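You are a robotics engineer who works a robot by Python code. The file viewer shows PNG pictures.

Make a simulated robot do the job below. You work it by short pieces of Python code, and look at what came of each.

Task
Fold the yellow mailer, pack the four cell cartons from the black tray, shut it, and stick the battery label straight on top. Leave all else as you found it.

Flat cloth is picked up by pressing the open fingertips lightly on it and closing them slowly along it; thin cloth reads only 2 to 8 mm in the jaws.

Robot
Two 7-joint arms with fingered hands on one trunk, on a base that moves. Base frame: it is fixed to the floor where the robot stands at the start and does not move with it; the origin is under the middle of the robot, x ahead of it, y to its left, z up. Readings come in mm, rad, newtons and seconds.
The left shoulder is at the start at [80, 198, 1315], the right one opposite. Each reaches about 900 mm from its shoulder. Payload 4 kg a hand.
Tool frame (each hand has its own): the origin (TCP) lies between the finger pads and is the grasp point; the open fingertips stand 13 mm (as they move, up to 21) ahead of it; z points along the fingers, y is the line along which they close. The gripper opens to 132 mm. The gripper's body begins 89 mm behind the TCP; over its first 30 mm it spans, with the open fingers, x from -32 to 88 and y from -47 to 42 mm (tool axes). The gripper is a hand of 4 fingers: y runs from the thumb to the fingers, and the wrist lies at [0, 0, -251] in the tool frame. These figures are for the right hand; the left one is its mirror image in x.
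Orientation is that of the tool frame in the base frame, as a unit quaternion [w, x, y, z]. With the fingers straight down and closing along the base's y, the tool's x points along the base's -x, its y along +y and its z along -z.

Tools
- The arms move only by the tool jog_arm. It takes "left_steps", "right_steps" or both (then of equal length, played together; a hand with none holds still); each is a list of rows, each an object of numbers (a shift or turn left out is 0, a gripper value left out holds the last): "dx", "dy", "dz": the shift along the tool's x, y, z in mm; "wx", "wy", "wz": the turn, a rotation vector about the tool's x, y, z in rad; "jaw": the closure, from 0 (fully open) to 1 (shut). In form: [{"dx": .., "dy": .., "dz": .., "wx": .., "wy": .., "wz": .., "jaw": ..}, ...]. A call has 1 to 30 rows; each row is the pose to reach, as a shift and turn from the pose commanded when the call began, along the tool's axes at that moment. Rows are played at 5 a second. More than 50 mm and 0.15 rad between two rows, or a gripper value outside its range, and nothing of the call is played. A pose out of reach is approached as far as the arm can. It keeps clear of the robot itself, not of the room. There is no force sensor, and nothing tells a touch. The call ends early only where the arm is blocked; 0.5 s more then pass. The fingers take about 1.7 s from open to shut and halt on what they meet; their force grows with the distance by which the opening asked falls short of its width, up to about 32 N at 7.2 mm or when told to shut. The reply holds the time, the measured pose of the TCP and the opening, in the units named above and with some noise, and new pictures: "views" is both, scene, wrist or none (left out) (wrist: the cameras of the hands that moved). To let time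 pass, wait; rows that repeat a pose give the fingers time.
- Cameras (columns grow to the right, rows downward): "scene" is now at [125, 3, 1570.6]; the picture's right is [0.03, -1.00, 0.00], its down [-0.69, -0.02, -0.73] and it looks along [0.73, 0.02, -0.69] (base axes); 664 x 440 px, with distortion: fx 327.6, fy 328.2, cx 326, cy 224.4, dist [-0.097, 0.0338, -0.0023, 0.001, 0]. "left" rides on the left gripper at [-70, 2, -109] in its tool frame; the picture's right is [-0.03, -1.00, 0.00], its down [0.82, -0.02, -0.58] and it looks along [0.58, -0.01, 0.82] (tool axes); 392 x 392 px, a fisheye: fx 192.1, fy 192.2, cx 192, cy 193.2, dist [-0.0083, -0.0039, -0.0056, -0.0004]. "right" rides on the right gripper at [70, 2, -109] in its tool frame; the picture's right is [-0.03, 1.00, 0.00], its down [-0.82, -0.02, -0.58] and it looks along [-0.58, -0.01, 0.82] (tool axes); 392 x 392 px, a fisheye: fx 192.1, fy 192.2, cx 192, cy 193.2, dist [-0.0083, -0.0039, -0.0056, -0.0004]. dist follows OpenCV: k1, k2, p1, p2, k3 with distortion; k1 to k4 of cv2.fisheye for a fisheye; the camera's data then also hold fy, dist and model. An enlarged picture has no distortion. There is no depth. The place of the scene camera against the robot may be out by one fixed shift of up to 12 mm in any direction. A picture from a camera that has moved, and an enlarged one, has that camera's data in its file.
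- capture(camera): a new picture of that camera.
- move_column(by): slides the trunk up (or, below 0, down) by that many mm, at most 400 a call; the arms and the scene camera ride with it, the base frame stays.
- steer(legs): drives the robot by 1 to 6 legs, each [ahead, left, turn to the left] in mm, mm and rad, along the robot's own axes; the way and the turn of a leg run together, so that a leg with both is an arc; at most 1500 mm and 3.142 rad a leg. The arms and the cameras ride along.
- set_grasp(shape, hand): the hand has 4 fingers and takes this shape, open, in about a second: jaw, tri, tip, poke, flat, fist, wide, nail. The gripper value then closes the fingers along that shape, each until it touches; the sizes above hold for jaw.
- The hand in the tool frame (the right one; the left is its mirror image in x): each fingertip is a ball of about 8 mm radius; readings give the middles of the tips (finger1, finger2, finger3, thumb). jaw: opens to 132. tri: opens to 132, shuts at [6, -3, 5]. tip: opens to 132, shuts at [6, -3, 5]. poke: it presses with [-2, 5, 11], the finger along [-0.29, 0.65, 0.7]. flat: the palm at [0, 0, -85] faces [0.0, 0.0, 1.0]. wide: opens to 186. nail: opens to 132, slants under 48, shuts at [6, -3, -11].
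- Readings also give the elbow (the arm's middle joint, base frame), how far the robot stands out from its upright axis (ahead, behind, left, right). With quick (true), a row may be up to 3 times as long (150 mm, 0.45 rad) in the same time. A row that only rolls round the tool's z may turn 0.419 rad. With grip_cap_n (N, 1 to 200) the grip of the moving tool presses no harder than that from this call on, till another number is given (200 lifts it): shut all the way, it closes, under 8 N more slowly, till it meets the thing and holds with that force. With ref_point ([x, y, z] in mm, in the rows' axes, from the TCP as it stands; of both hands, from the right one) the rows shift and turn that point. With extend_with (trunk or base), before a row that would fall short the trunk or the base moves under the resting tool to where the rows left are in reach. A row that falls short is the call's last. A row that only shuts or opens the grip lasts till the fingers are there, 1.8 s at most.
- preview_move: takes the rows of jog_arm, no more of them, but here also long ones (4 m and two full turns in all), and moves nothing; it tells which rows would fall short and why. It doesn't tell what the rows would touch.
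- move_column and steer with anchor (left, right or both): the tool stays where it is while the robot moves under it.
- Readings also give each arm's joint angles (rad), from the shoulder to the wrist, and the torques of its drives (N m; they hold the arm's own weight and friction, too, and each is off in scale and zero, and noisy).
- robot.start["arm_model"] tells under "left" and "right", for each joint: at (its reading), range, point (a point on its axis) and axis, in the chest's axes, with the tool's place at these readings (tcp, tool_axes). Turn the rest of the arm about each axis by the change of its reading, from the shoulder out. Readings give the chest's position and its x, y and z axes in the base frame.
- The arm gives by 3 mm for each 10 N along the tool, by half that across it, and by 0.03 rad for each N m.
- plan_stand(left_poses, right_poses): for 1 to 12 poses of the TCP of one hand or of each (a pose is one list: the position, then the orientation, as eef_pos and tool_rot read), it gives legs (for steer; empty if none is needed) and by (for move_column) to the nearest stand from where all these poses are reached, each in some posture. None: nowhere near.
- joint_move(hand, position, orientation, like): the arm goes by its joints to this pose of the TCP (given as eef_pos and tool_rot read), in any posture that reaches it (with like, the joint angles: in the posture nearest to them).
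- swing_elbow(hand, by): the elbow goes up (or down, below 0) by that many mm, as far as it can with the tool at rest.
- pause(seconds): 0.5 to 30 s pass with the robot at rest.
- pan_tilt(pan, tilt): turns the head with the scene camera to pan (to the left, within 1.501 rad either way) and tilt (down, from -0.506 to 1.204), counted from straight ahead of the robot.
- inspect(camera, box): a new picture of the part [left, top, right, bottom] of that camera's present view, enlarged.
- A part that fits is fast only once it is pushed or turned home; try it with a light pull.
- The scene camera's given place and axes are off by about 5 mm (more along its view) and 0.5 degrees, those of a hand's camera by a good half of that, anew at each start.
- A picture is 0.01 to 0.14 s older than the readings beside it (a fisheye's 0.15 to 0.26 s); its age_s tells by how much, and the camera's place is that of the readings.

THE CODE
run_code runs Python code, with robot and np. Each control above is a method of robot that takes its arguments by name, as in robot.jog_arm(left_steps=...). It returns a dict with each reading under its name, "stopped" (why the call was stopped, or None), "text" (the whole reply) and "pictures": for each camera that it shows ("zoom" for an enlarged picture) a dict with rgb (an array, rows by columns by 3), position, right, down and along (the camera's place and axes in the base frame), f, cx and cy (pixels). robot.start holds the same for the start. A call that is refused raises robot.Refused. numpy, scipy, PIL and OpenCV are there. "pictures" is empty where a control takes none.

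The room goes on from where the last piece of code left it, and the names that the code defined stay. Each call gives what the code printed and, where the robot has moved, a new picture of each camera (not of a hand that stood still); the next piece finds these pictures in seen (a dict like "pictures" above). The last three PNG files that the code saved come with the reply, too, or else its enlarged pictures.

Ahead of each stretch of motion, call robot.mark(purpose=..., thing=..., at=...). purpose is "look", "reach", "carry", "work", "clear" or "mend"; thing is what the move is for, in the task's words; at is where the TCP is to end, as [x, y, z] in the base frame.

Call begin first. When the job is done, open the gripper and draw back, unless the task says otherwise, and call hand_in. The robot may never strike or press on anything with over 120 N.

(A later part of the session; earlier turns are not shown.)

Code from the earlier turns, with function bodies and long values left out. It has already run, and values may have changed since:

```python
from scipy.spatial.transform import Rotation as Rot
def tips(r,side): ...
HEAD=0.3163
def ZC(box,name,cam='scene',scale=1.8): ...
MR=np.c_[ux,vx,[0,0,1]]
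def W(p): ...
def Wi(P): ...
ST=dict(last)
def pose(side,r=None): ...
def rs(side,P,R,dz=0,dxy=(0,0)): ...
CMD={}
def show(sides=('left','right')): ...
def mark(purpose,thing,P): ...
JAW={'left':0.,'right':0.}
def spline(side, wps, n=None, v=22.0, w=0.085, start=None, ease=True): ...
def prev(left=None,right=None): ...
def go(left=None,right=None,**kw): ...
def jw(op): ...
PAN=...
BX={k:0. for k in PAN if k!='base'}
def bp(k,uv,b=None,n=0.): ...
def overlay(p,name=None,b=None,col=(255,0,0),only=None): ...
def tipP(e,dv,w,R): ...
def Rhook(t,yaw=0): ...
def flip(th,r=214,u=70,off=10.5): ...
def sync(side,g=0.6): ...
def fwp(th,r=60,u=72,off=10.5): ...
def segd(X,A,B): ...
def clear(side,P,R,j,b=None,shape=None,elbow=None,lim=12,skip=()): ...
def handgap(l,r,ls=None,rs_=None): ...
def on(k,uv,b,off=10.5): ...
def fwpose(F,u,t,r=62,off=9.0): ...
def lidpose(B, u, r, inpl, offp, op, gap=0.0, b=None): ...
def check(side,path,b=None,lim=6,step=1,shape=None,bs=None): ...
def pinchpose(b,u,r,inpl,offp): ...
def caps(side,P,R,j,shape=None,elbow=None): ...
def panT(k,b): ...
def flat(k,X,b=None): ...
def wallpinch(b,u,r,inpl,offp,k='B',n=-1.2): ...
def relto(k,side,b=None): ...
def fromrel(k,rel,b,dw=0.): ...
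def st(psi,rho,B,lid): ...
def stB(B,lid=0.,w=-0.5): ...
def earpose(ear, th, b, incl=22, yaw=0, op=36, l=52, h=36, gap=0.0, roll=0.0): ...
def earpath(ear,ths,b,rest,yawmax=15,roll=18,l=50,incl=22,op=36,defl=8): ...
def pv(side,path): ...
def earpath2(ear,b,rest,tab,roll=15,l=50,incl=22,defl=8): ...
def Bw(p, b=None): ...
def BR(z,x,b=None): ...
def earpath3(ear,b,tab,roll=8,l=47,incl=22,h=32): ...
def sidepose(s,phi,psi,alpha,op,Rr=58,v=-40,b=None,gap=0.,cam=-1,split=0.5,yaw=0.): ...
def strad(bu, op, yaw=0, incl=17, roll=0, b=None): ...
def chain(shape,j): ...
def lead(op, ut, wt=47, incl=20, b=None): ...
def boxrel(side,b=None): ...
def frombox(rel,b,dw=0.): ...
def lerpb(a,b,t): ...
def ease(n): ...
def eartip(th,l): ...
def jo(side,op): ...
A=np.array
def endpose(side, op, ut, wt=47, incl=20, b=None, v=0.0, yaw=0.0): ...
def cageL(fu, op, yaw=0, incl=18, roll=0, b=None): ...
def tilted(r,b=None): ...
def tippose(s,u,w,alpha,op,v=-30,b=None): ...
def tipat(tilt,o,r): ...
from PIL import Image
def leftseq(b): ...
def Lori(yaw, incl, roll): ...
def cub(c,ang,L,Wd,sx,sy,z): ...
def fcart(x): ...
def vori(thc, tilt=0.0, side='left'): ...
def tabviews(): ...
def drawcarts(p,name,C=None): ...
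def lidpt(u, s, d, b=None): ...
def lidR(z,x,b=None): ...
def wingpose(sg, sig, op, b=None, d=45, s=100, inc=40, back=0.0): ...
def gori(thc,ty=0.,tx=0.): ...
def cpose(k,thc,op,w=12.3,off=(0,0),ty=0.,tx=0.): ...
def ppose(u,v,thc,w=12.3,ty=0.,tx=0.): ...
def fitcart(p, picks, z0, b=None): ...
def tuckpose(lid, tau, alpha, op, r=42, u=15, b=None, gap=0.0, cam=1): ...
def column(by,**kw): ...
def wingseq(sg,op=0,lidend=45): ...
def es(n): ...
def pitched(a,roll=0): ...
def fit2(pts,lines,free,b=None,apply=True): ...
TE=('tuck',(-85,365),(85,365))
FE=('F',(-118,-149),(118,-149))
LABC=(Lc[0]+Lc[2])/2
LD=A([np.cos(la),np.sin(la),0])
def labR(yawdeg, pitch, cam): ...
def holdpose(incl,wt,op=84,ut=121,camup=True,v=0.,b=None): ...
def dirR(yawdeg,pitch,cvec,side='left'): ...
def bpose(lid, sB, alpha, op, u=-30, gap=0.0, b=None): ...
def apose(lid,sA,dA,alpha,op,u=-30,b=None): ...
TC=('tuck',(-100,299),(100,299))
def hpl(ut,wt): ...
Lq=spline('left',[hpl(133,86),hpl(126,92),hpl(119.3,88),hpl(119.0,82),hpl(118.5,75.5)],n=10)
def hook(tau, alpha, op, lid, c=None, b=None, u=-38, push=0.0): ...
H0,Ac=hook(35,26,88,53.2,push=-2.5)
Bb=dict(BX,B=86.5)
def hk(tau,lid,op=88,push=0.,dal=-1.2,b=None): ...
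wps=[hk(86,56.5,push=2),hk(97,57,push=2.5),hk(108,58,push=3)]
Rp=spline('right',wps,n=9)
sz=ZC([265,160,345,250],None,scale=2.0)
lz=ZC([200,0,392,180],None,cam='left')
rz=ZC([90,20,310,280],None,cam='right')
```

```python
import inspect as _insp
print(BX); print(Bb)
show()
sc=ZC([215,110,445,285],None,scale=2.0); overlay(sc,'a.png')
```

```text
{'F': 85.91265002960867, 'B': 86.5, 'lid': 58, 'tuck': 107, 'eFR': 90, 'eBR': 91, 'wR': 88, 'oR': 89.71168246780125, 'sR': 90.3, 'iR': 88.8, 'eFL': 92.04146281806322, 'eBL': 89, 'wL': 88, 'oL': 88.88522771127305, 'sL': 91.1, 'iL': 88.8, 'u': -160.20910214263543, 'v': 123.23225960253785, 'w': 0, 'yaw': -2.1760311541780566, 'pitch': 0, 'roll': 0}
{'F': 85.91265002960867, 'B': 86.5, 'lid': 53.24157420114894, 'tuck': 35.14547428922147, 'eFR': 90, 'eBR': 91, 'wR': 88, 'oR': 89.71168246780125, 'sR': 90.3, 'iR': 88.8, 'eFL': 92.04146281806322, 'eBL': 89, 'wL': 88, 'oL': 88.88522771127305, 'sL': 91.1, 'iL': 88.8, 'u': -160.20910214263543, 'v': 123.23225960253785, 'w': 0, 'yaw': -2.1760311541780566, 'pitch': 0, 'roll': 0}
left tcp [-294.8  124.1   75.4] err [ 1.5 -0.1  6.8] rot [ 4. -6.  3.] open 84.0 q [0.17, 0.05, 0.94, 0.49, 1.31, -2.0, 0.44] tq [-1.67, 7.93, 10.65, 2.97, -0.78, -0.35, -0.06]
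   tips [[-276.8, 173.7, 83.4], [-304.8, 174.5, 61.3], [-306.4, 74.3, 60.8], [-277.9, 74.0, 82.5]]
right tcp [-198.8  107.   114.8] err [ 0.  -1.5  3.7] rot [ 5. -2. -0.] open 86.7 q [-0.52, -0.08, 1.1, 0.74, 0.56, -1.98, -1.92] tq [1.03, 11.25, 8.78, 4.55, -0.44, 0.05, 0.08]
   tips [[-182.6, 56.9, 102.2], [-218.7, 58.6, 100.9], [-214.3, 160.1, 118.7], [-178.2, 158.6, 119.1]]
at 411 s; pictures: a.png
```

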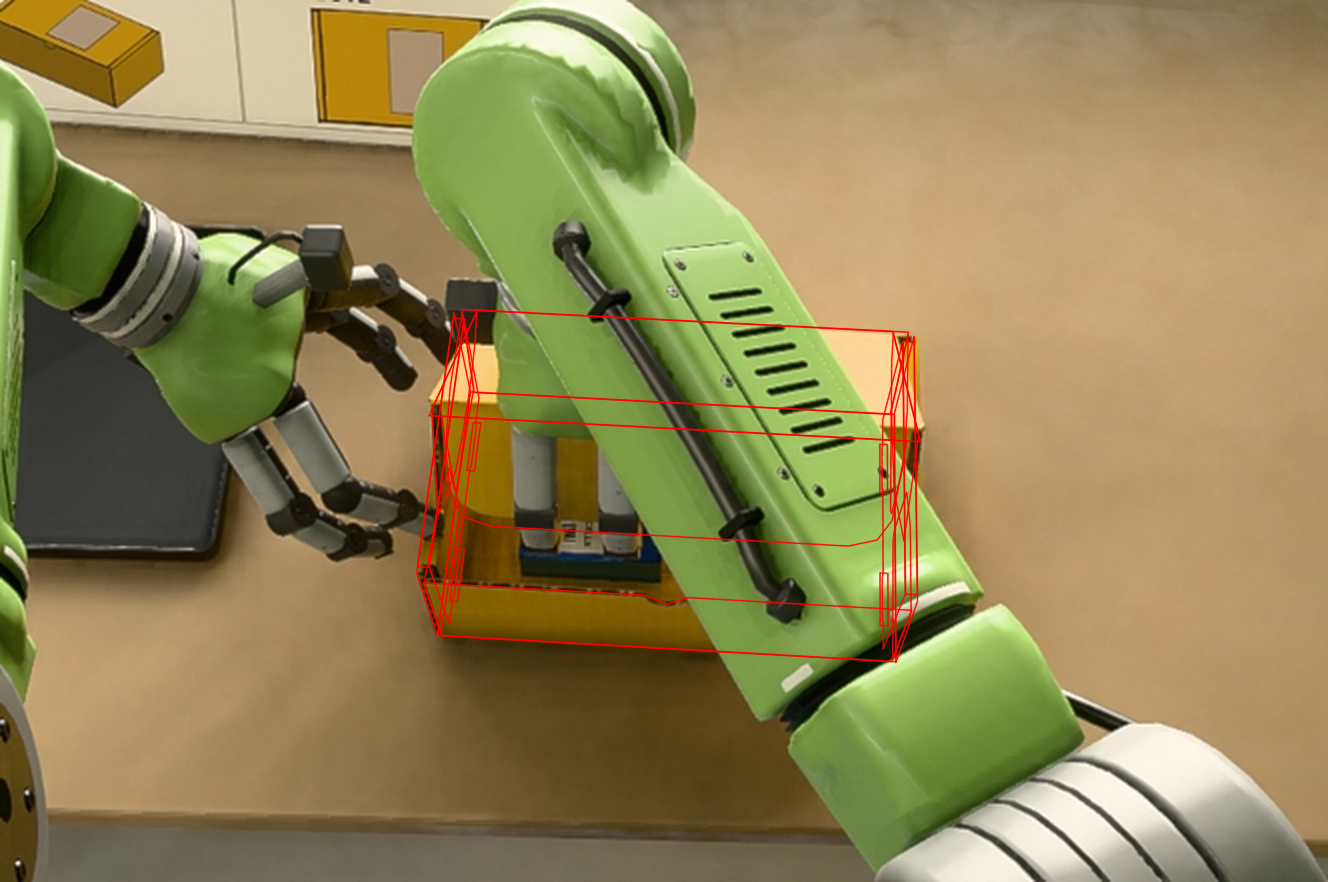

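```python
BX['lid']=55.5
pr=ZC([90,20,310,280],None,cam='right',scale=1.4); overlay(pr,'b.png',only=['lid','tuck','F'])
pl=ZC([100,0,392,220],None,cam='left',scale=1.4); Image.fromarray(pl['rgb']).save('c.png')
Image.fromarray(pr['rgb']).save('a.png')
print(PAN['F'],PAN['tuck'],PAN['lid'],PAN['wL'])
```

```text
('base', (0, -76.5), (-1, 0), [(-118.3, -76.5), (-118.3, -149), (-10.4, -149), (0, -138.7), (10.4, -149), (118.3, -149), (118.3, -76.5)]) ('lid', (0, 299), (1, 0), [(-104, 299), (-103.5, 347), (-98, 360), (-85, 365), (85, 365), (98, 360), (103.5, 347), (104, 299)]) ('B', (0, 149.3), (1, 0), [(-110, 149.3), (-110, 299), (110, 299), (110, 149.3)]) ('lid', (-110, 0), (0, 1), [(-110, 152), (-125, 155), (-140, 166), (-150, 177), (-160, 191), (-173.5, 215), (-173.5, 269.7), (-110, 291.4)])
at 411 s; pictures: b.png, c.png, a.png
```

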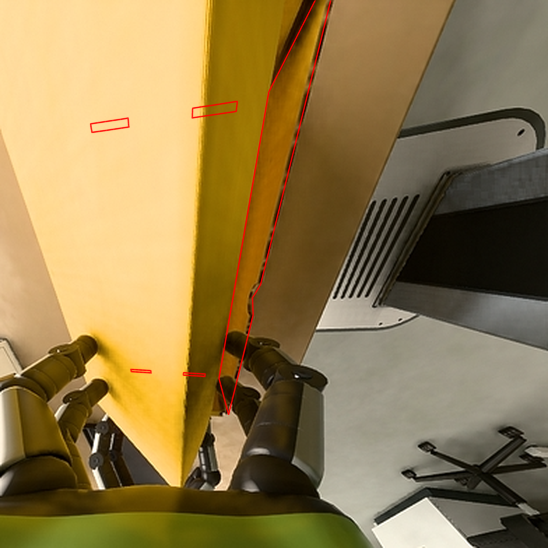

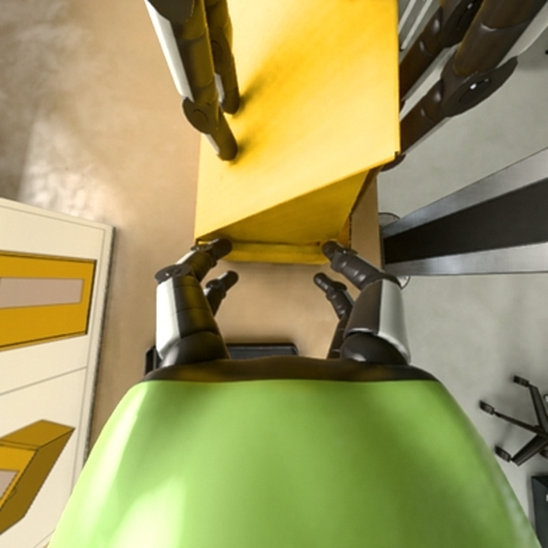

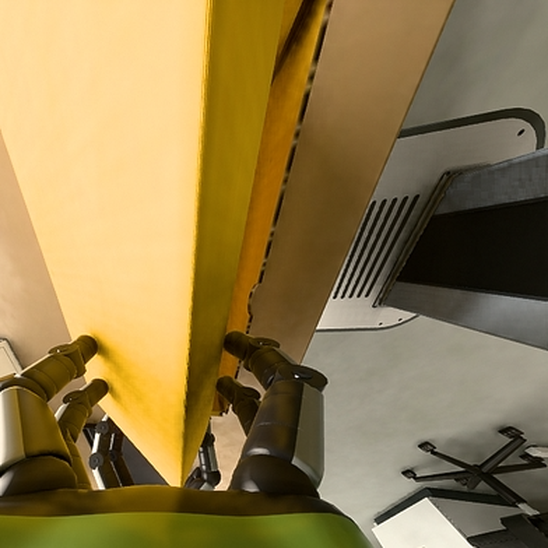

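```python
def toB(X,b=None):
    R,t=panT('base',b or BX); return (Wi(X)-t)@R
Pm,Rm=pose('right'); Pc,Rc=CMD['right']
def ab(P,R,op=87):
    T=[toB(P+R@A([0,s*(8+op/2),5.3])) for s in(1,-1)]; return sorted(T,key=lambda x:x[1])
print('meas',np.round(ab(Pm,Rm),1),'cmd',np.round(ab(Pc,Rc),1))
def shut(th,wA,sB=65,op=88,off=(0,0),u=-38):
    t=np.radians(th); H=A([80.9,72.7]); Bp=H+sB*A([np.cos(t),np.sin(t)])+9.2*A([np.sin(t),-np.cos(t)])
    L=16+op; dw=Bp[1]-wA; Ap=A([Bp[0]-np.sqrt(L*L-dw*dw),wA]); y=(Bp-Ap)/L; z=A([y[1],-y[0]])
    C=(Ap+Bp)/2-5.3*z+off
    return (Bw((u,*C)),BR((0,*z),(1,0,0)),jw(op))
p0=shut(142,101.5); print(np.round(ab(*p0[:2]),1), np.round(toB(Pc)-toB(p0[0]),1), np.degrees(Rot.from_matrix(Rc.T@p0[1]).as_rotvec()))
OFF=(toB(Pc)-toB(p0[0]))[1:]
path=spline('right',[shut(146,96,off=OFF),shut(151,90,off=OFF),shut(156,90,off=OFF),shut(160,90,off=OFF)],n=10)
for p in path: print(np.round(ab(*p[:2]),1)[:,1:].tolist())
print(pv('right',path))
```

```text
meas [[-37.9 -67.6 101.2]
 [-37.9  34.  118. ]] cmd [[-38.  -66.2  97.7]
 [-38.   35.5 114.1]]
[[-38.  -66.5 101.6]
 [-38.   34.9 119.9]] [-0.   0.6 -4.8] [ 1.1 -0.   0. ]
[[-66.5, 96.5], [35.0, 113.9]]
[[-67.4, 94.4], [33.9, 113.2]]
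[[-68.6, 91.5], [32.3, 111.8]]
[[-71.0, 86.9], [29.7, 108.5]]
[[-73.1, 85.1], [27.7, 106.1]]
[[-74.7, 85.1], [26.5, 104.4]]
[[-76.1, 85.3], [25.4, 102.8]]
[[-77.3, 85.3], [24.5, 101.2]]
[[-78.3, 85.3], [23.7, 99.8]]
[[-79.1, 85.2], [23.1, 98.7]]
every row is in reach
at 411 s; pictures: scene
```

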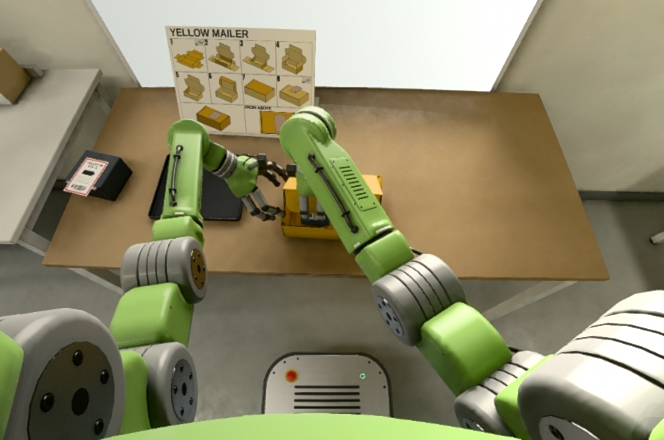

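```python
mark('work','yellow mailer: tuck the flap in behind the front wall',path[-1][0])
go(right=path); show()
print('meas',np.round(ab(*pose('right')),1))
BX['lid']=73; BX['tuck']=95
sc=ZC([215,130,445,265],None,scale=2.0); overlay(sc,'a.png',only=['lid','tuck','F'])
pr=ZC([90,20,310,280],'b.png',cam='right',scale=1.6)
pl=ZC([100,0,392,220],'c.png',cam='left',scale=1.6)
```

```text
left tcp [-294.7  123.7   75.6] err [ 1.6 -0.4  7. ] rot [ 3. -5.  1.] open 84.1 q [0.17, 0.06, 0.94, 0.49, 1.31, -2.0, 0.44] tq [-1.74, 8.21, 10.51, 3.09, -0.82, -0.18, -0.04]
   tips [[-276.6, 173.4, 83.5], [-304.7, 174.2, 61.5], [-306.4, 73.9, 61.1], [-278.0, 73.9, 81.8]]
right tcp [-199.7   96.9  101.1] err [-0.4  0.9  3.9] rot [15.  2. -7.] open 82.0 q [-0.52, -0.1, 1.1, 0.74, 0.56, -1.97, -1.91] tq [0.7, 10.66, 7.43, 3.67, 0.2, 0.1, 0.08]
   tips [[-183.6, 48.6, 89.1], [-219.8, 50.3, 88.4], [-215.9, 146.9, 103.5], [-179.8, 146.0, 103.1]]
meas [[-38.8 -78.   88.4]
 [-38.   23.9 103.3]]
at 414 s; pictures: scene, right, a.png, b.png, c.png
```

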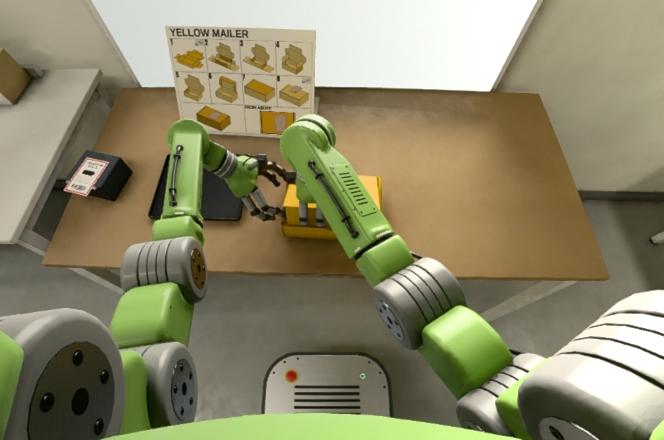

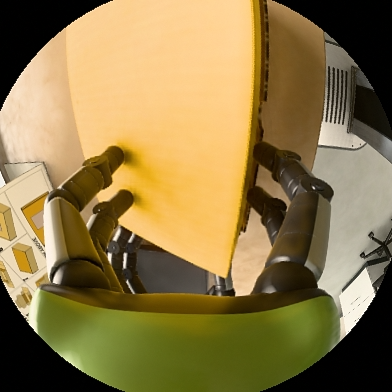

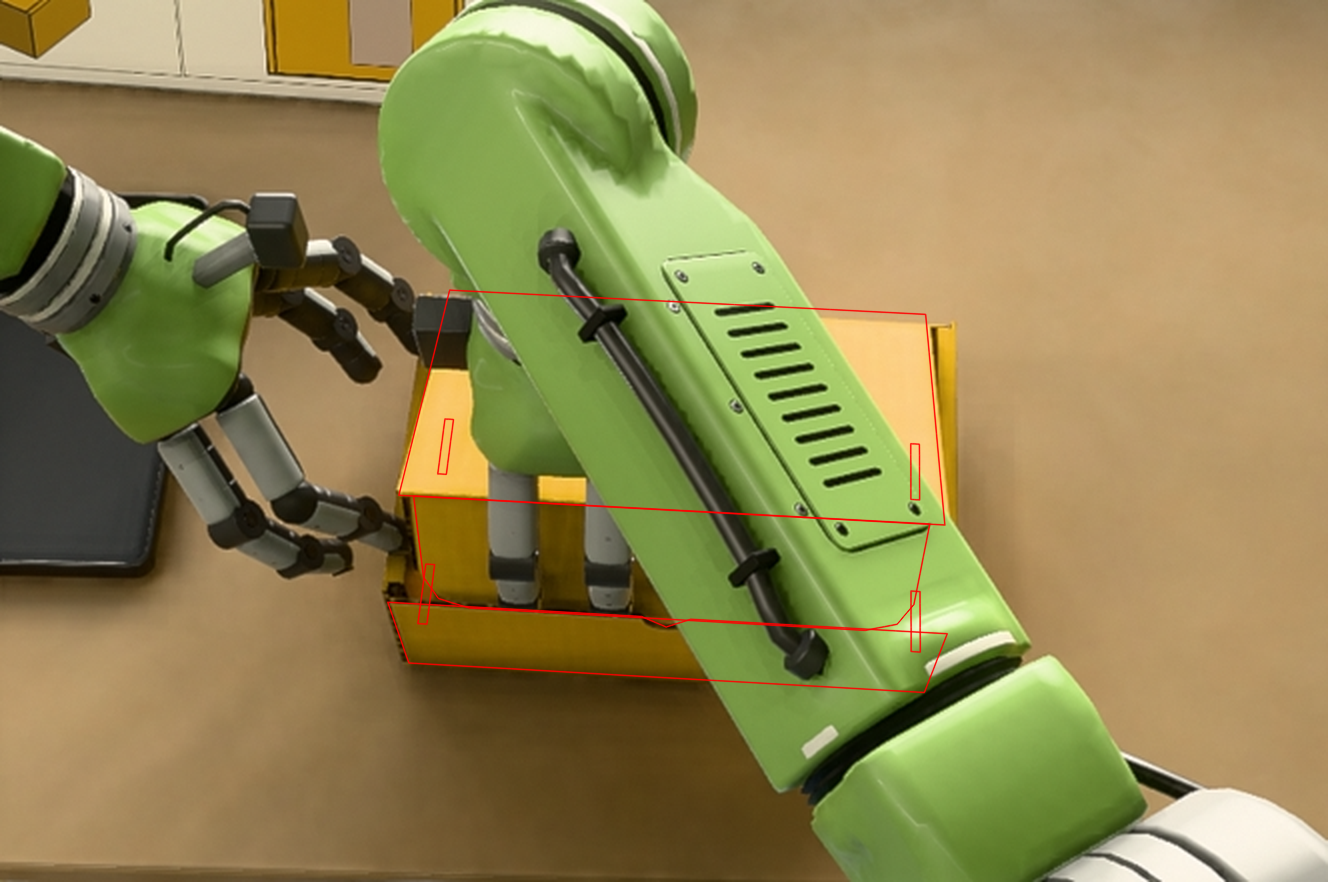

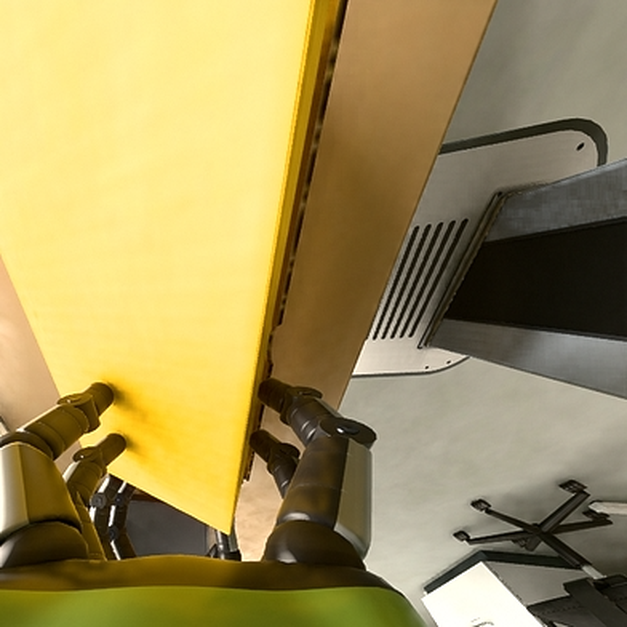

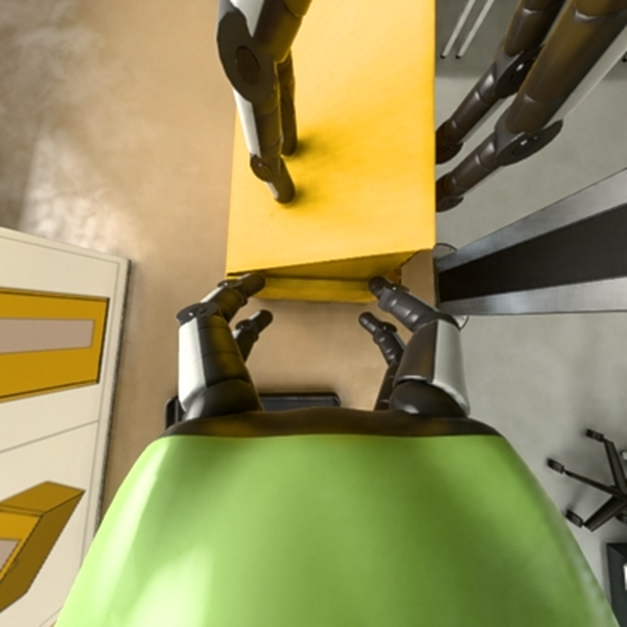

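```python
s1=ZC([275,205,335,245],'a.png',scale=1.5)
p1=ZC([225,60,300,230],'b.png',cam='right',scale=1.8)
p2=ZC([240,90,330,160],'c.png',cam='left',scale=1.8)
```

```text
at 414 s; pictures: a.png, b.png, c.png
```

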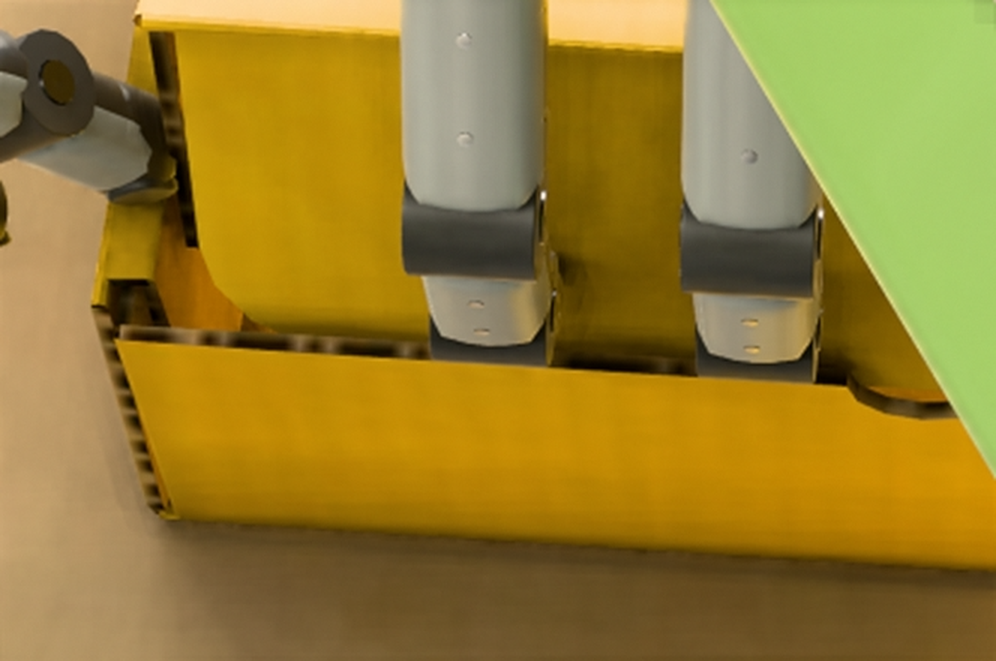

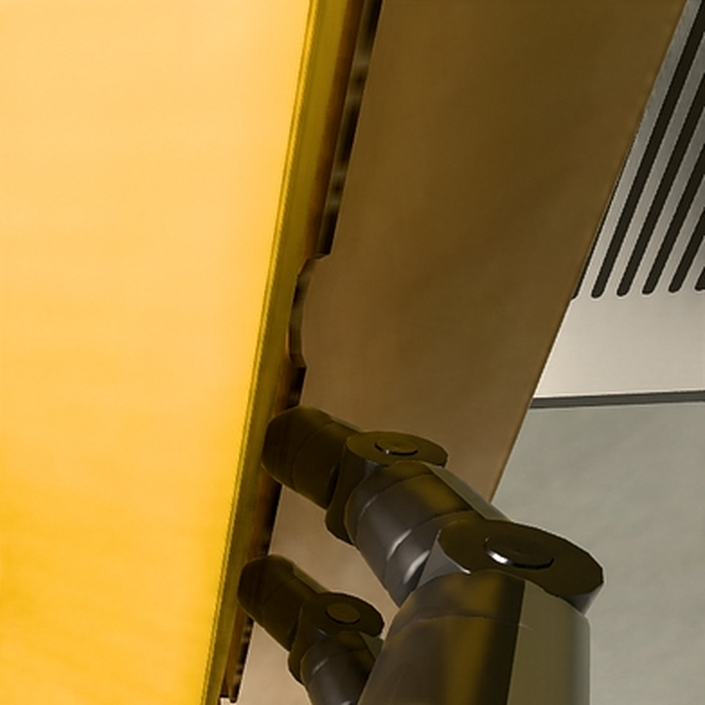

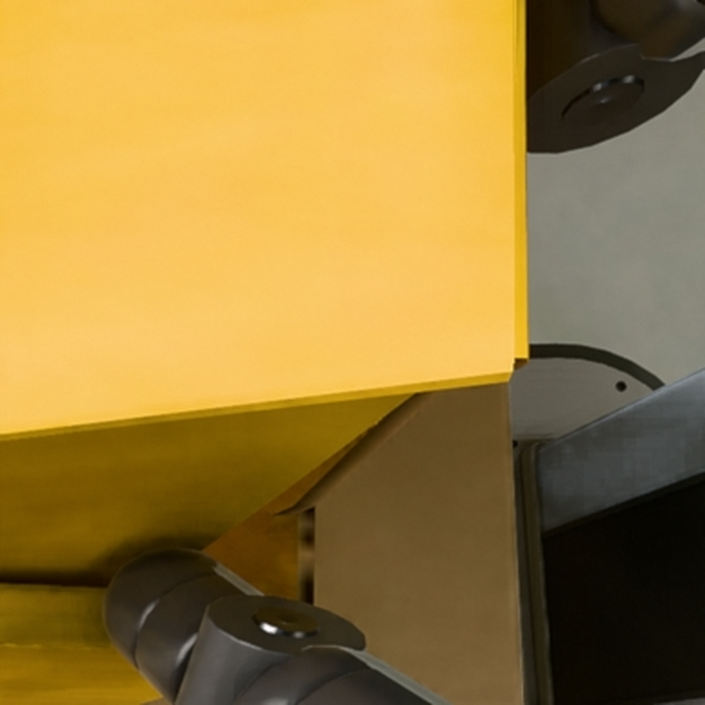

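```python
print(TE,FE,TC)
b=fit2([(s1,'lid',(-110,299),(138,24)),(s1,'F',(-118.3,-149),(121,332)),(s1,'F',(0,-138.7),(925,410)),(p2,'lid',(-110,299),(511,377))],
 [(s1,*TE,(900,388)),(s1,*TE,(290,333)),(s1,*TC,(620,48)),(p1,*TC,(268,250)),(p1,*FE,(350,130)),(p2,*FE,(308,550))],['lid','tuck','u','v','F'],apply=False)
print(np.round(toB(W(bp('tuck',(0,365),b)),b),1),np.round(toB(W(bp('F',(30,-149),b)),b),1))
overlay(s1,'a.png',b,only=['lid','tuck','F']);overlay(p1,'b.png',b,only=['lid','tuck','F']);overlay(p2,'c.png',b,only=['lid','tuck','F','wL'])
```

```text
('tuck', (-85, 365), (85, 365)) ('F', (-118, -149), (118, -149)) ('tuck', (-100, 299), (100, 299))
{'lid': 70.7, 'tuck': 98.3, 'u': -158.8, 'v': 118.6, 'F': 90.3} res [5, -2, -3, 0, 2, -1, 1, 2, 10, -10, 0, -1, 4, -4]
[  0.  -73.6  66.7] [ 30.  -76.2  72.5]
at 414 s; pictures: a.png, b.png, c.png
```

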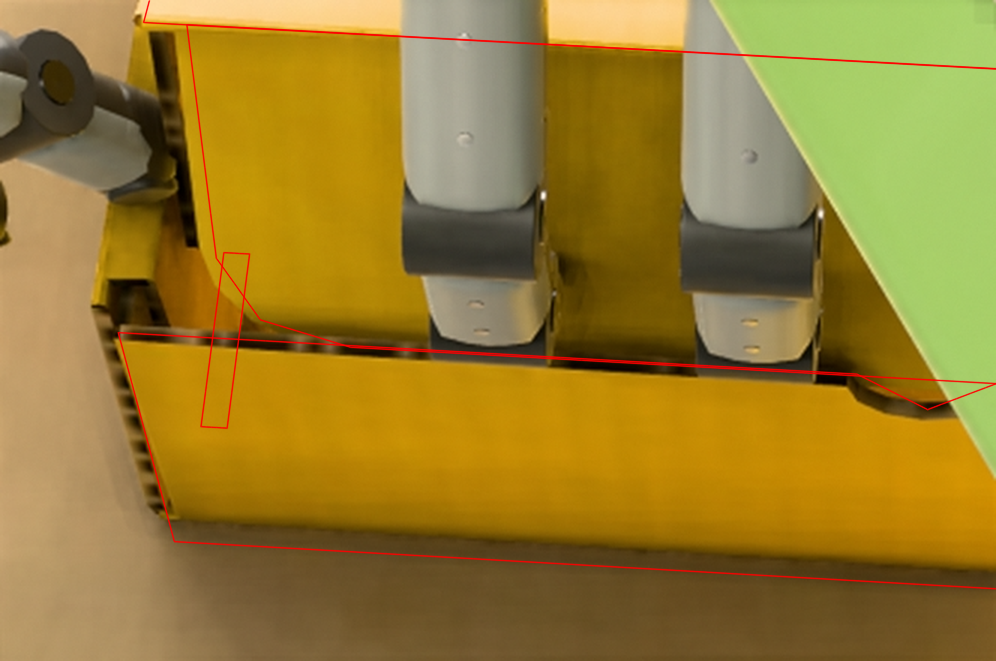

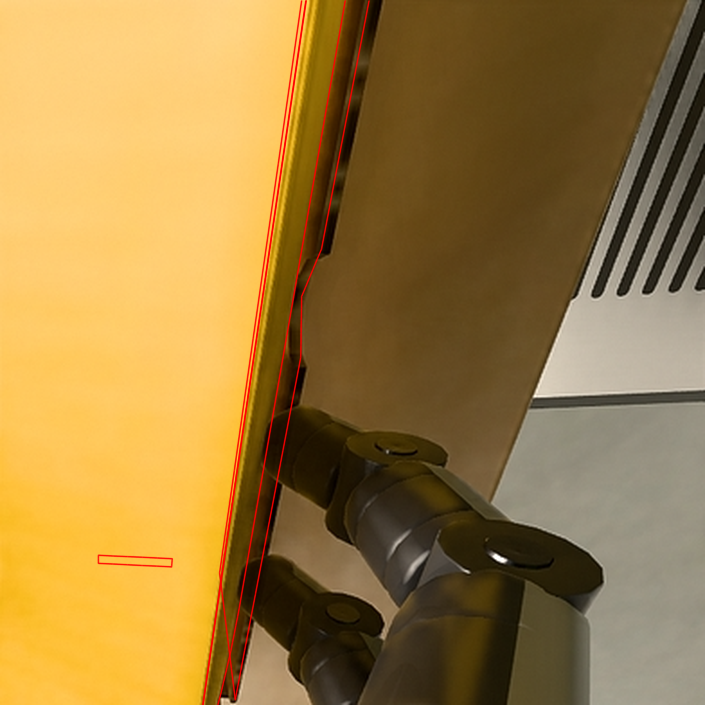

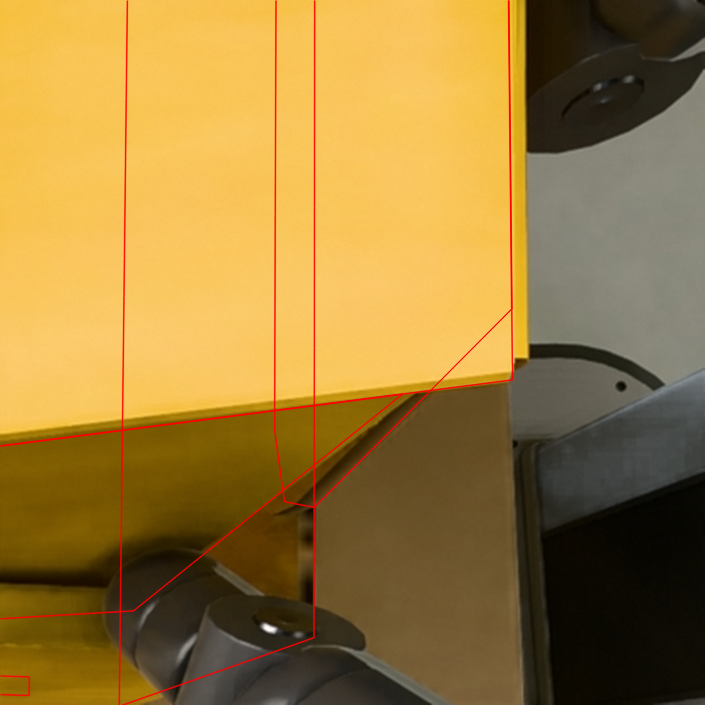

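```python
pr_=spline('right',[shut(165,89,off=OFF),shut(172,92,off=OFF),shut(181.5,94,off=OFF+A([0,-1.]))],n=11)
Pl,Rl=CMD['left']
pl_=spline('left',[(Pl+A([0,0,12.])+MR@A([-3.,0,0]),None,None),(Pl+A([0,0,40.])+MR@A([-40.,0,0]),None,None)],n=6)
pl_=[(Pl,Rl,JAW['left'])]*4+pl_
for p in pr_[::2]: print(np.round(ab(*p[:2]),1)[:,1:].tolist())
mark('work','yellow mailer: press the lid shut',pr_[-1][0])
go(left=pl_,right=pr_); show()
print('meas',np.round(ab(*pose('right')),1))
BX['lid']=93.5; BX['tuck']=84
sc=ZC([215,130,445,265],None,scale=2.0); overlay(sc,'a.png',only=['lid','F'])
s1=ZC([275,190,345,245],'b.png',scale=1.5)
pl=ZC([100,0,392,220],'c.png',cam='left',scale=1.6)
```

```text
[[-80.5, 84.6], [21.9, 96.3]]
[[-82.9, 84.7], [19.8, 91.7]]
[[-84.6, 86.5], [18.4, 87.9]]
[[-85.6, 87.8], [17.3, 83.3]]
[[-86.2, 88.2], [16.3, 78.4]]
[[-86.3, 88.1], [15.8, 74.4]]
left tcp [-336.4  122.1  109.4] err [-0.2 -2.1  0.8] rot [-2.  2.  2.] open 83.9 q [0.25, 0.05, 1.05, 0.45, 1.38, -2.15, 0.49] tq [-0.34, 13.64, 17.8, 6.01, 0.61, 0.37, 0.02]
   tips [[-318.3, 171.8, 116.9], [-346.5, 172.5, 95.1], [-348.2, 72.2, 95.2], [-319.7, 72.3, 115.7]]
right tcp [-200.2   92.    90.6] err [-0.8  1.9  4.1] rot [19.  9. -7.] open 88.5 q [-0.45, 0.15, 1.0, 0.47, 0.79, -2.12, -1.88] tq [-0.07, 10.76, 6.61, 2.6, 0.21, -0.32, 0.06]
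   tips [[-184.9, 39.2, 91.1], [-220.1, 41.6, 90.9], [-215.7, 145.9, 79.9], [-178.2, 141.5, 80.2]]
meas [[-39.2 -84.5  91.2]
 [-38.6  17.9  79.5]]
at 417 s; pictures: scene, right, left, a.png, b.png, c.png
```

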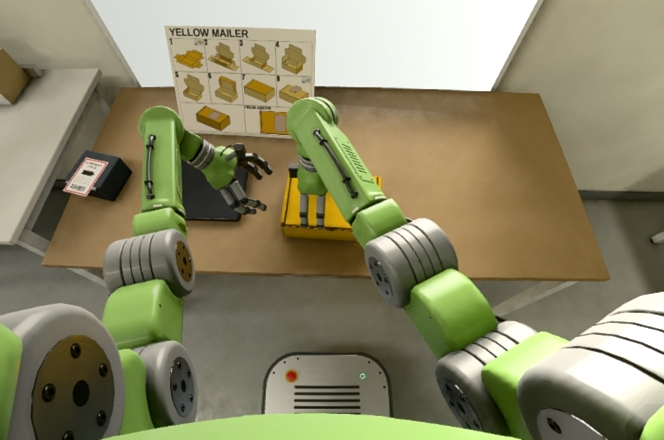

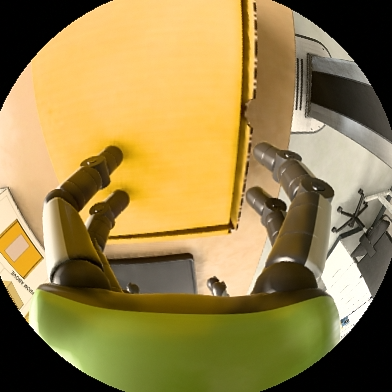

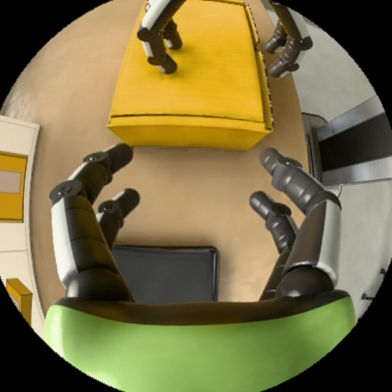

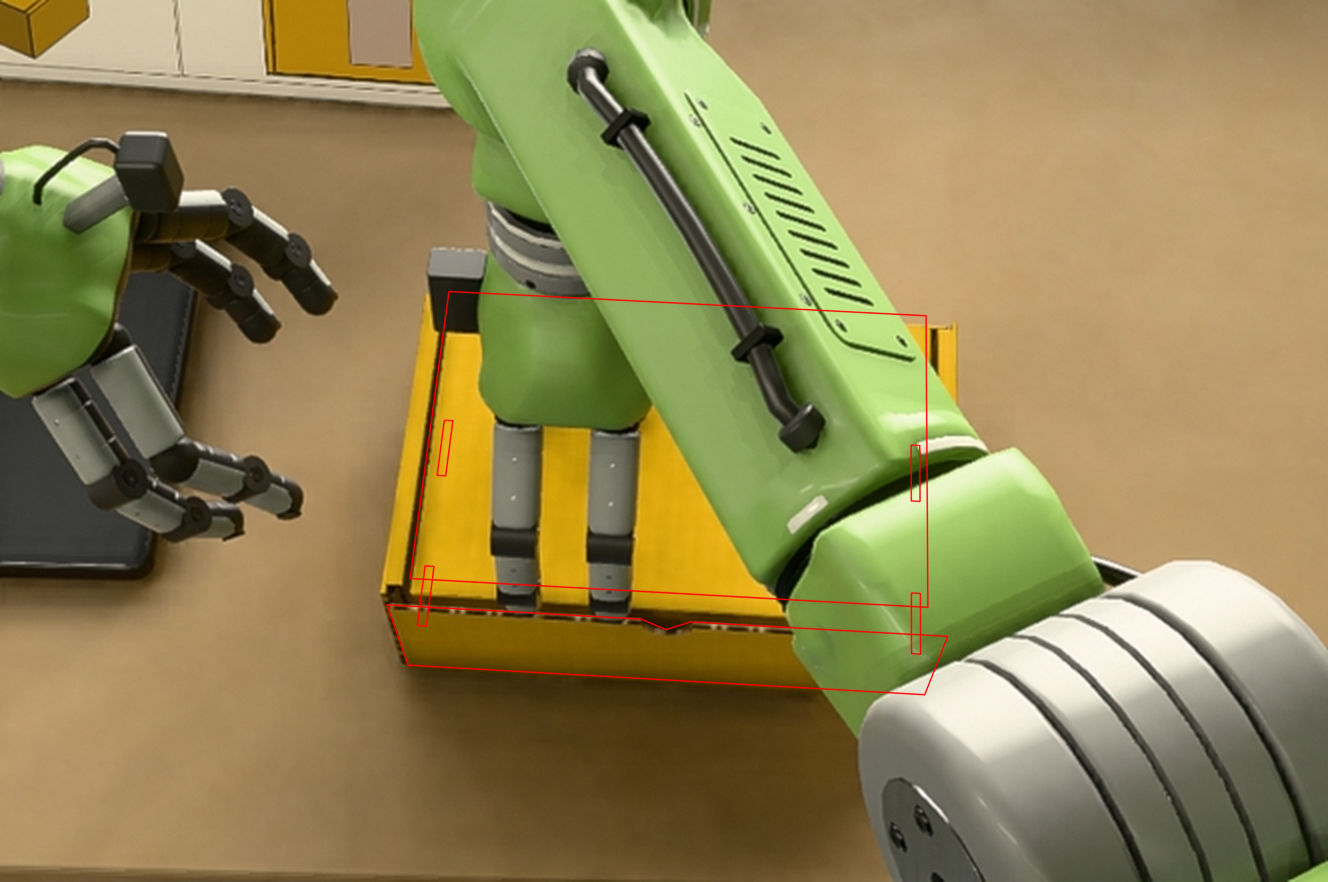

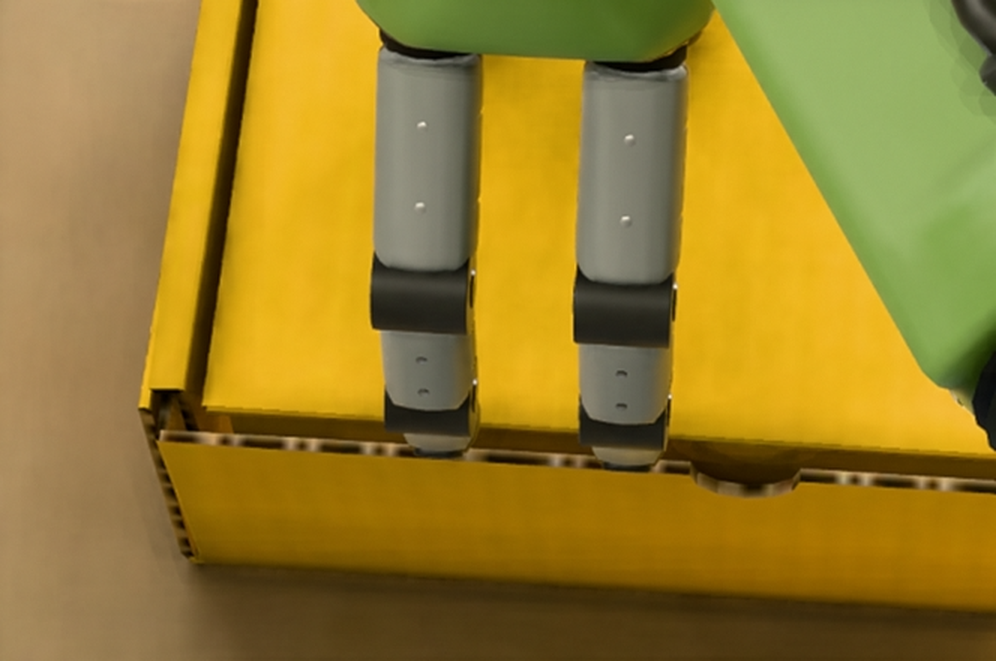

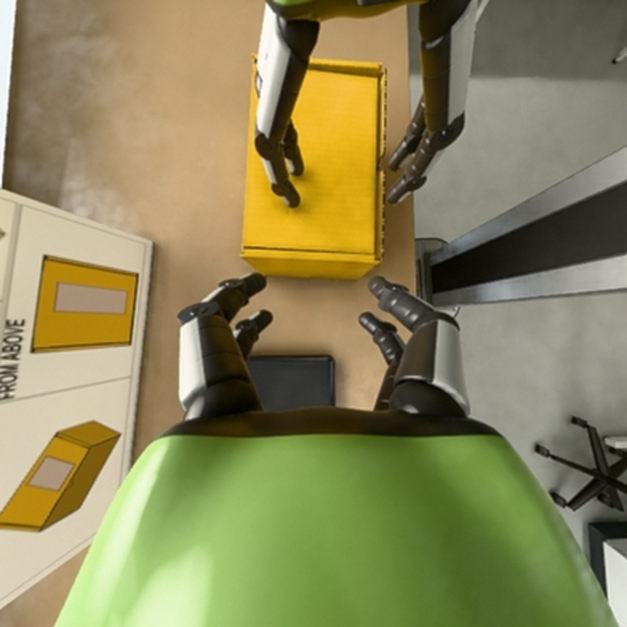

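```python
print(LABC,LD,HEAD)
l1=ZC([45,140,145,210],'a.png',scale=1.6)
c1=ZC([160,20,325,140],'b.png',scale=2.0)
print({k:v for k,v in ST.items() if k not in('pictures','text')})
```

```text
[-836.8  184.    69.9] [0.2 1.  0. ] 0.31381346021866907
{'stopped': None, 'time_s': 416.9, 'left_eef_pos': [708.0, -97.3, 852.4], 'left_tool_rot': [0.257, 0.575, 0.751, -0.198], 'left_gripper_width': 83.9, 'left_shape': 'jaw', 'left_fingertips': [[-18.1, 50.1, 4.4], [17.6, 50.2, 4.3], [17.2, -50.1, 4.7], [-17.9, -49.4, 6.0]], 'left_joint angles': [0.246, 0.047, 1.047, 0.452, 1.382, -2.15, 0.492], 'left_joint torques': [-0.34, 13.64, 17.8, 6.01, 0.61, 0.37, 0.02], 'left_elbow': [409.5, -112.3, 1097.1], 'right_eef_pos': [717.5, -236.4, 833.6], 'right_tool_rot': [0.042, 0.786, -0.616, -0.039], 'right_gripper_width': 88.5, 'right_shape': 'jaw', 'right_fingertips': [[17.7, 51.8, 5.3], [-17.6, 51.0, 5.7], [-17.7, -54.0, 4.7], [19.9, -51.2, 4.4]], 'right_joint angles': [-0.454, 0.148, 1.005, 0.466, 0.792, -2.117, -1.883], 'right_joint torques': [-0.07, 10.76, 6.61, 2.6, 0.21, -0.32, 0.06], 'right_elbow': [521.1, -446.1, 1104.7], 'trunk travel left (down, up)': [-717.0, 123.0], 'robot x, y, heading': [247.9, -415.4, 0.31], 'stands out': [612.0, 275.0, 375.0, 288.0], 'chest position': [250.7, -415.4, 1308.0], 'chest axes': [[0.9512, 0.3085, -0.0022], [-0.3085, 0.9512, -0.0006], [0.0019, 0.0012, 1.0]], 'head pan, tilt': [-0.002, 1.1], "left joints allow a turn about the tool's z of": [3.84, -2.618], "right joints allow a turn about the tool's z of": [4.887, -1.222], 'stopped in row 8 (right hand)': 'the arm was blocked; the commanded pose is now the measured one', 'right hand out of reach, approached as far as the arm can': 'row 1', 'left hand out of reach, approached as far as the arm can':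 'row 10 (row 10: joint 5 at its end (1 is at the shoulder); short by 14.0 mm and 0.0 rad)'}
at 417 s; pictures: a.png, b.png
```

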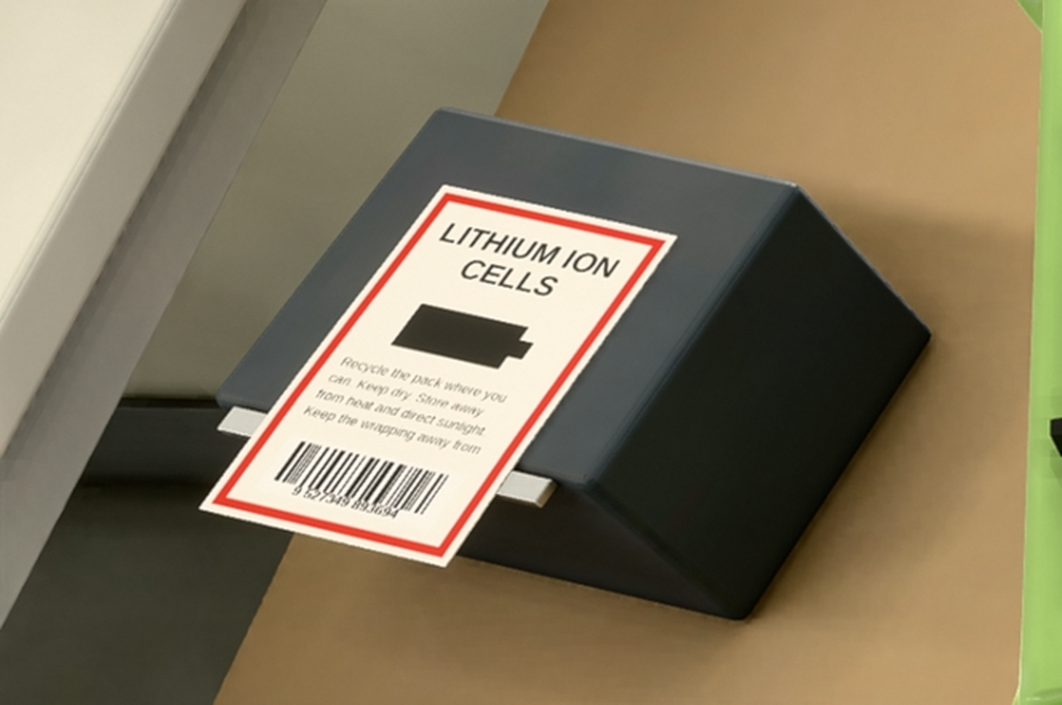

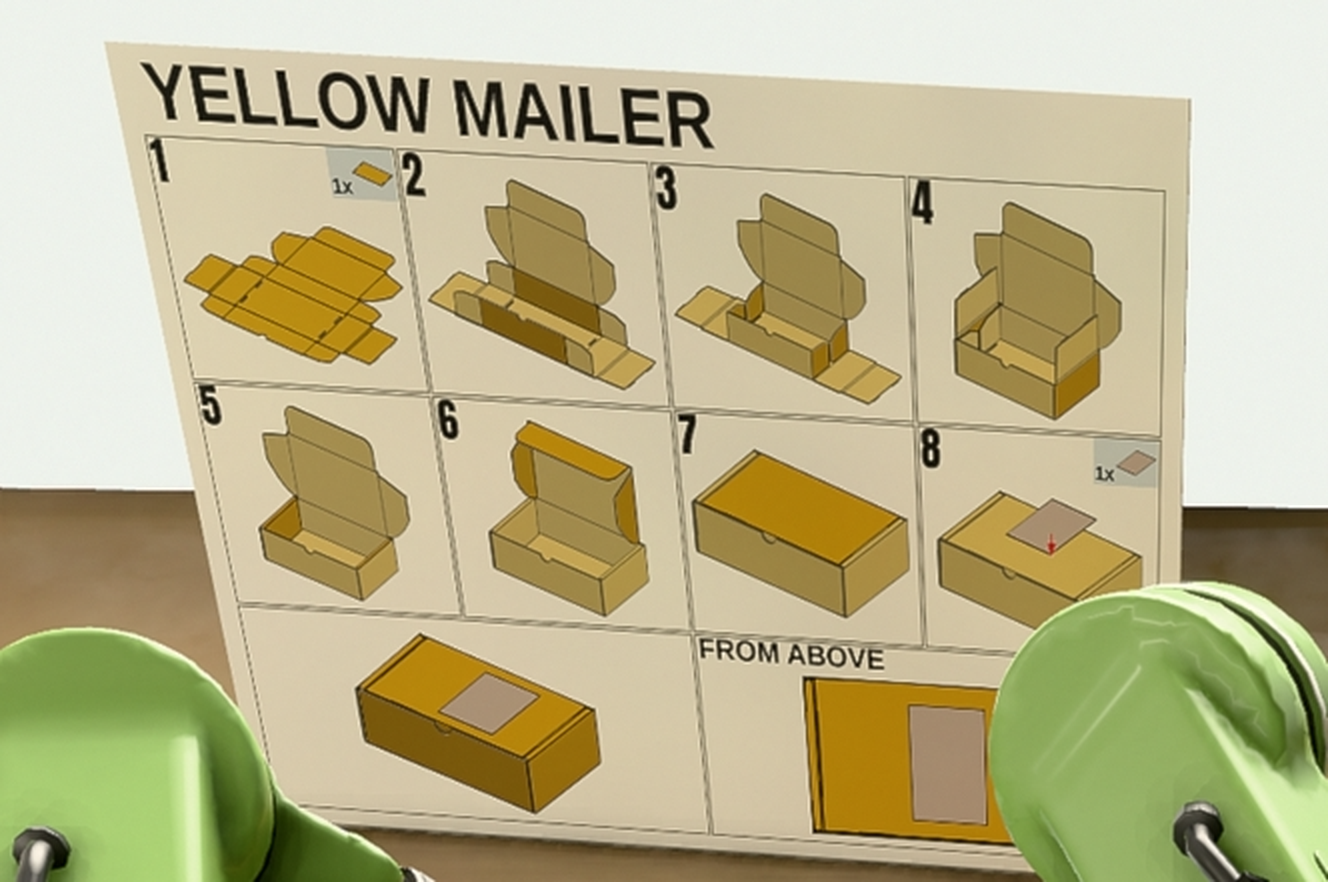

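```python
am=robot.start['arm_model']['left']; print([ (j['range']) for j in am['joints']] if 'joints' in am else am)
print(Wi(np.r_[ST['robot x, y, heading'][:2],0]), np.degrees(HEAD), np.degrees(np.arctan2(MR[1,1],MR[0,1])))
Pg=W(LABC-LD*52); Pp=Bw((13,-46,100))
for cam in (1,-1):
  for du,dv,dz in [(-200,-80,-95),(-250,-60,-95),(-200,-40,-60),(-300,-60,-95),(-250,0,-50)]:
    d=MR@A([du,dv,0.])
    print(cam,du,dv,dz,'\n  G',rs('left',Pg,labR(77.3,0,cam),dz,d[:2]),'\n  P',rs('left',Pp,labR(87.8,15,cam),dz,d[:2]))
```

```text
{'at': [0.74002, -0.69324, 1.18264, 1.5612, 1.88373, 2.82063, 2.71451], 'range': [[-1.8675, 1.8675], [-1.15192, 2.16421], [-0.45379, 1.65806], [0.03491, 2.56563], [-2.86234, 2.86234], [-2.86234, 2.86234], [-3.00197, 3.00197]], 'point': [[79.0, 197.1, 100.3], [79.0, 197.1, 0.3], [-0.1, 124.8, -129.0], [81.8, 199.5, -260.2], [158.0, 269.1, -247.0], [293.8, 393.2, -151.1], [293.9, 393.2, -221.1]], 'axis': [[-0.0007, -0.0003, 1.0], [0.6743, -0.7385, 0.0003], [0.6743, -0.7385, 0.0003], [0.6743, -0.7385, 0.0003], [-0.6548, -0.598, -0.4622], [-0.7886, -0.3589, 0.4994], [-0.0008, -0.0004, 1.0]], 'slides': [False, False, False, False, False, False, False], 'tcp': [294.1, 393.3, -402.5], 'tool_axes': [[-1.0, -0.0001, -0.0008], [-0.0001, 1.0, 0.0004], [0.0008, 0.0004, -1.0]]}
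[-160.7 -409.  -743. ] 17.980186824926292 16.357216892425537
1 -200 -80 -95 
  G none | none 
  P n5 q1 -0.9 q5 1.5..1.7 q6 0.9..1.0 q7 -2.1..-1.7 | n5 q1 -0.9 q5 -1.2..-0.9 q6 -1.0..-0.9 q7 1.6..1.9
1 -250 -60 -95 
  G n5 q1 0.7 q5 -1.7..-1.6 q6 1.2..1.2 q7 0.6..0.9 | n5 q1 0.7 q5 2.1..2.2 q6 -1.2..-1.2 q7 -1.8..-1.6 
  P n4 q1 -1.0 q5 1.4..1.6 q6 1.0..1.1 q7 -2.0..-1.7 | n4 q1 -1.0 q5 -1.2..-1.0 q6 -1.1..-1.0 q7 1.7..1.9
1 -200 -40 -60 
  G none | none 
  P n5 q1 -1.0 q5 1.4..1.6 q6 1.0..1.1 q7 -2.0..-1.7 | n5 q1 -1.0 q5 -1.2..-1.0 q6 -1.1..-1.0 q7 1.7..2.0
1 -300 -60 -95 
  G n3 q1 0.6 q5 -1.6..-1.5 q6 1.1..1.1 q7 0.7..0.9 | n3 q1 0.6 q5 2.1..2.2 q6 -1.1..-1.1 q7 -1.8..-1.7 
  P n3 q1 -1.0 q5 1.3..1.4 q6 1.0..1.0 q7 -1.7..-1.5 | n3 q1 -1.0 q5 -1.3..-1.2 q6 -1.0..-1.0 q7 2.0..2.2
1 -250 0 -50 
  G n4 q1 0.8 q5 -1.7..-1.6 q6 1.3..1.3 q7 0.5..0.8 | n4 q1 0.8 q5 2.1..2.3 q6 -1.3..-1.3 q7 -1.9..-1.7 
  P n4 q1 -1.1 q5 1.3..1.5 q6 1.1..1.2 q7 -1.9..-1.6 | n4 q1 -1.1 q5 -1.2..-1.0 q6 -1.2..-1.1 q7 1.9..2.2
-1 -200 -80 -95 
  G none | none 
  P n5 q1 -0.9 q5 1.5..1.7 q6 0.9..1.0 q7 1.0..1.4 | n5 q1 -0.9 q5 -1.2..-0.9 q6 -1.0..-0.9 q7 -1.6..-1.2
-1 -250 -60 -95 
  G n5 q1 0.7 q5 -1.7..-1.6 q6 1.2..1.2 q7 -2.5..-2.3 | n5 q1 0.7 q5 2.1..2.2 q6 -1.2..-1.2 q7 1.3..1.5 
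  P n4 q1 -1.0 q5 1.4..1.6 q6 1.0..1.1 q7 1.1..1.4 | n4 q1 -1.0 q5 -1.2..-1.0 q6 -1.1..-1.0 q7 -1.4..-1.2
-1 -200 -40 -60 
  G none | none 
  P n5 q1 -1.0 q5 1.4..1.6 q6 1.0..1.1 q7 1.1..1.5 | n5 q1 -1.0 q5 -1.2..-1.0 q6 -1.1..-1.0 q7 -1.4..-1.1
-1 -300 -60 -95 
  G n3 q1 0.6 q5 -1.6..-1.5 q6 1.1..1.1 q7 -2.4..-2.3 | n3 q1 0.6 q5 2.1..2.2 q6 -1.1..-1.1 q7 1.3..1.5 
  P n3 q1 -1.0 q5 1.3..1.4 q6 1.0..1.0 q7 1.5..1.7 | n3 q1 -1.0 q5 -1.3..-1.2 q6 -1.0..-1.0 q7 -1.1..-0.9
-1 -250 0 -50 
  G n4 q1 0.8 q5 -1.7..-1.6 q6 1.3..1.3 q7 -2.6..-2.4 | n4 q1 0.8 q5 2.1..2.3 q6 -1.3..-1.3 q7 1.3..1.5 
  P n4 q1 -1.1 q5 1.3..1.5 q6 1.1..1.2 q7 1.3..1.6 | n4 q1 -1.1 q5 -1.2..-1.0 q6 -1.2..-1.1 q7 -1.2..-1.0
at 417 s; pictures: none, as the robot has not moved
```

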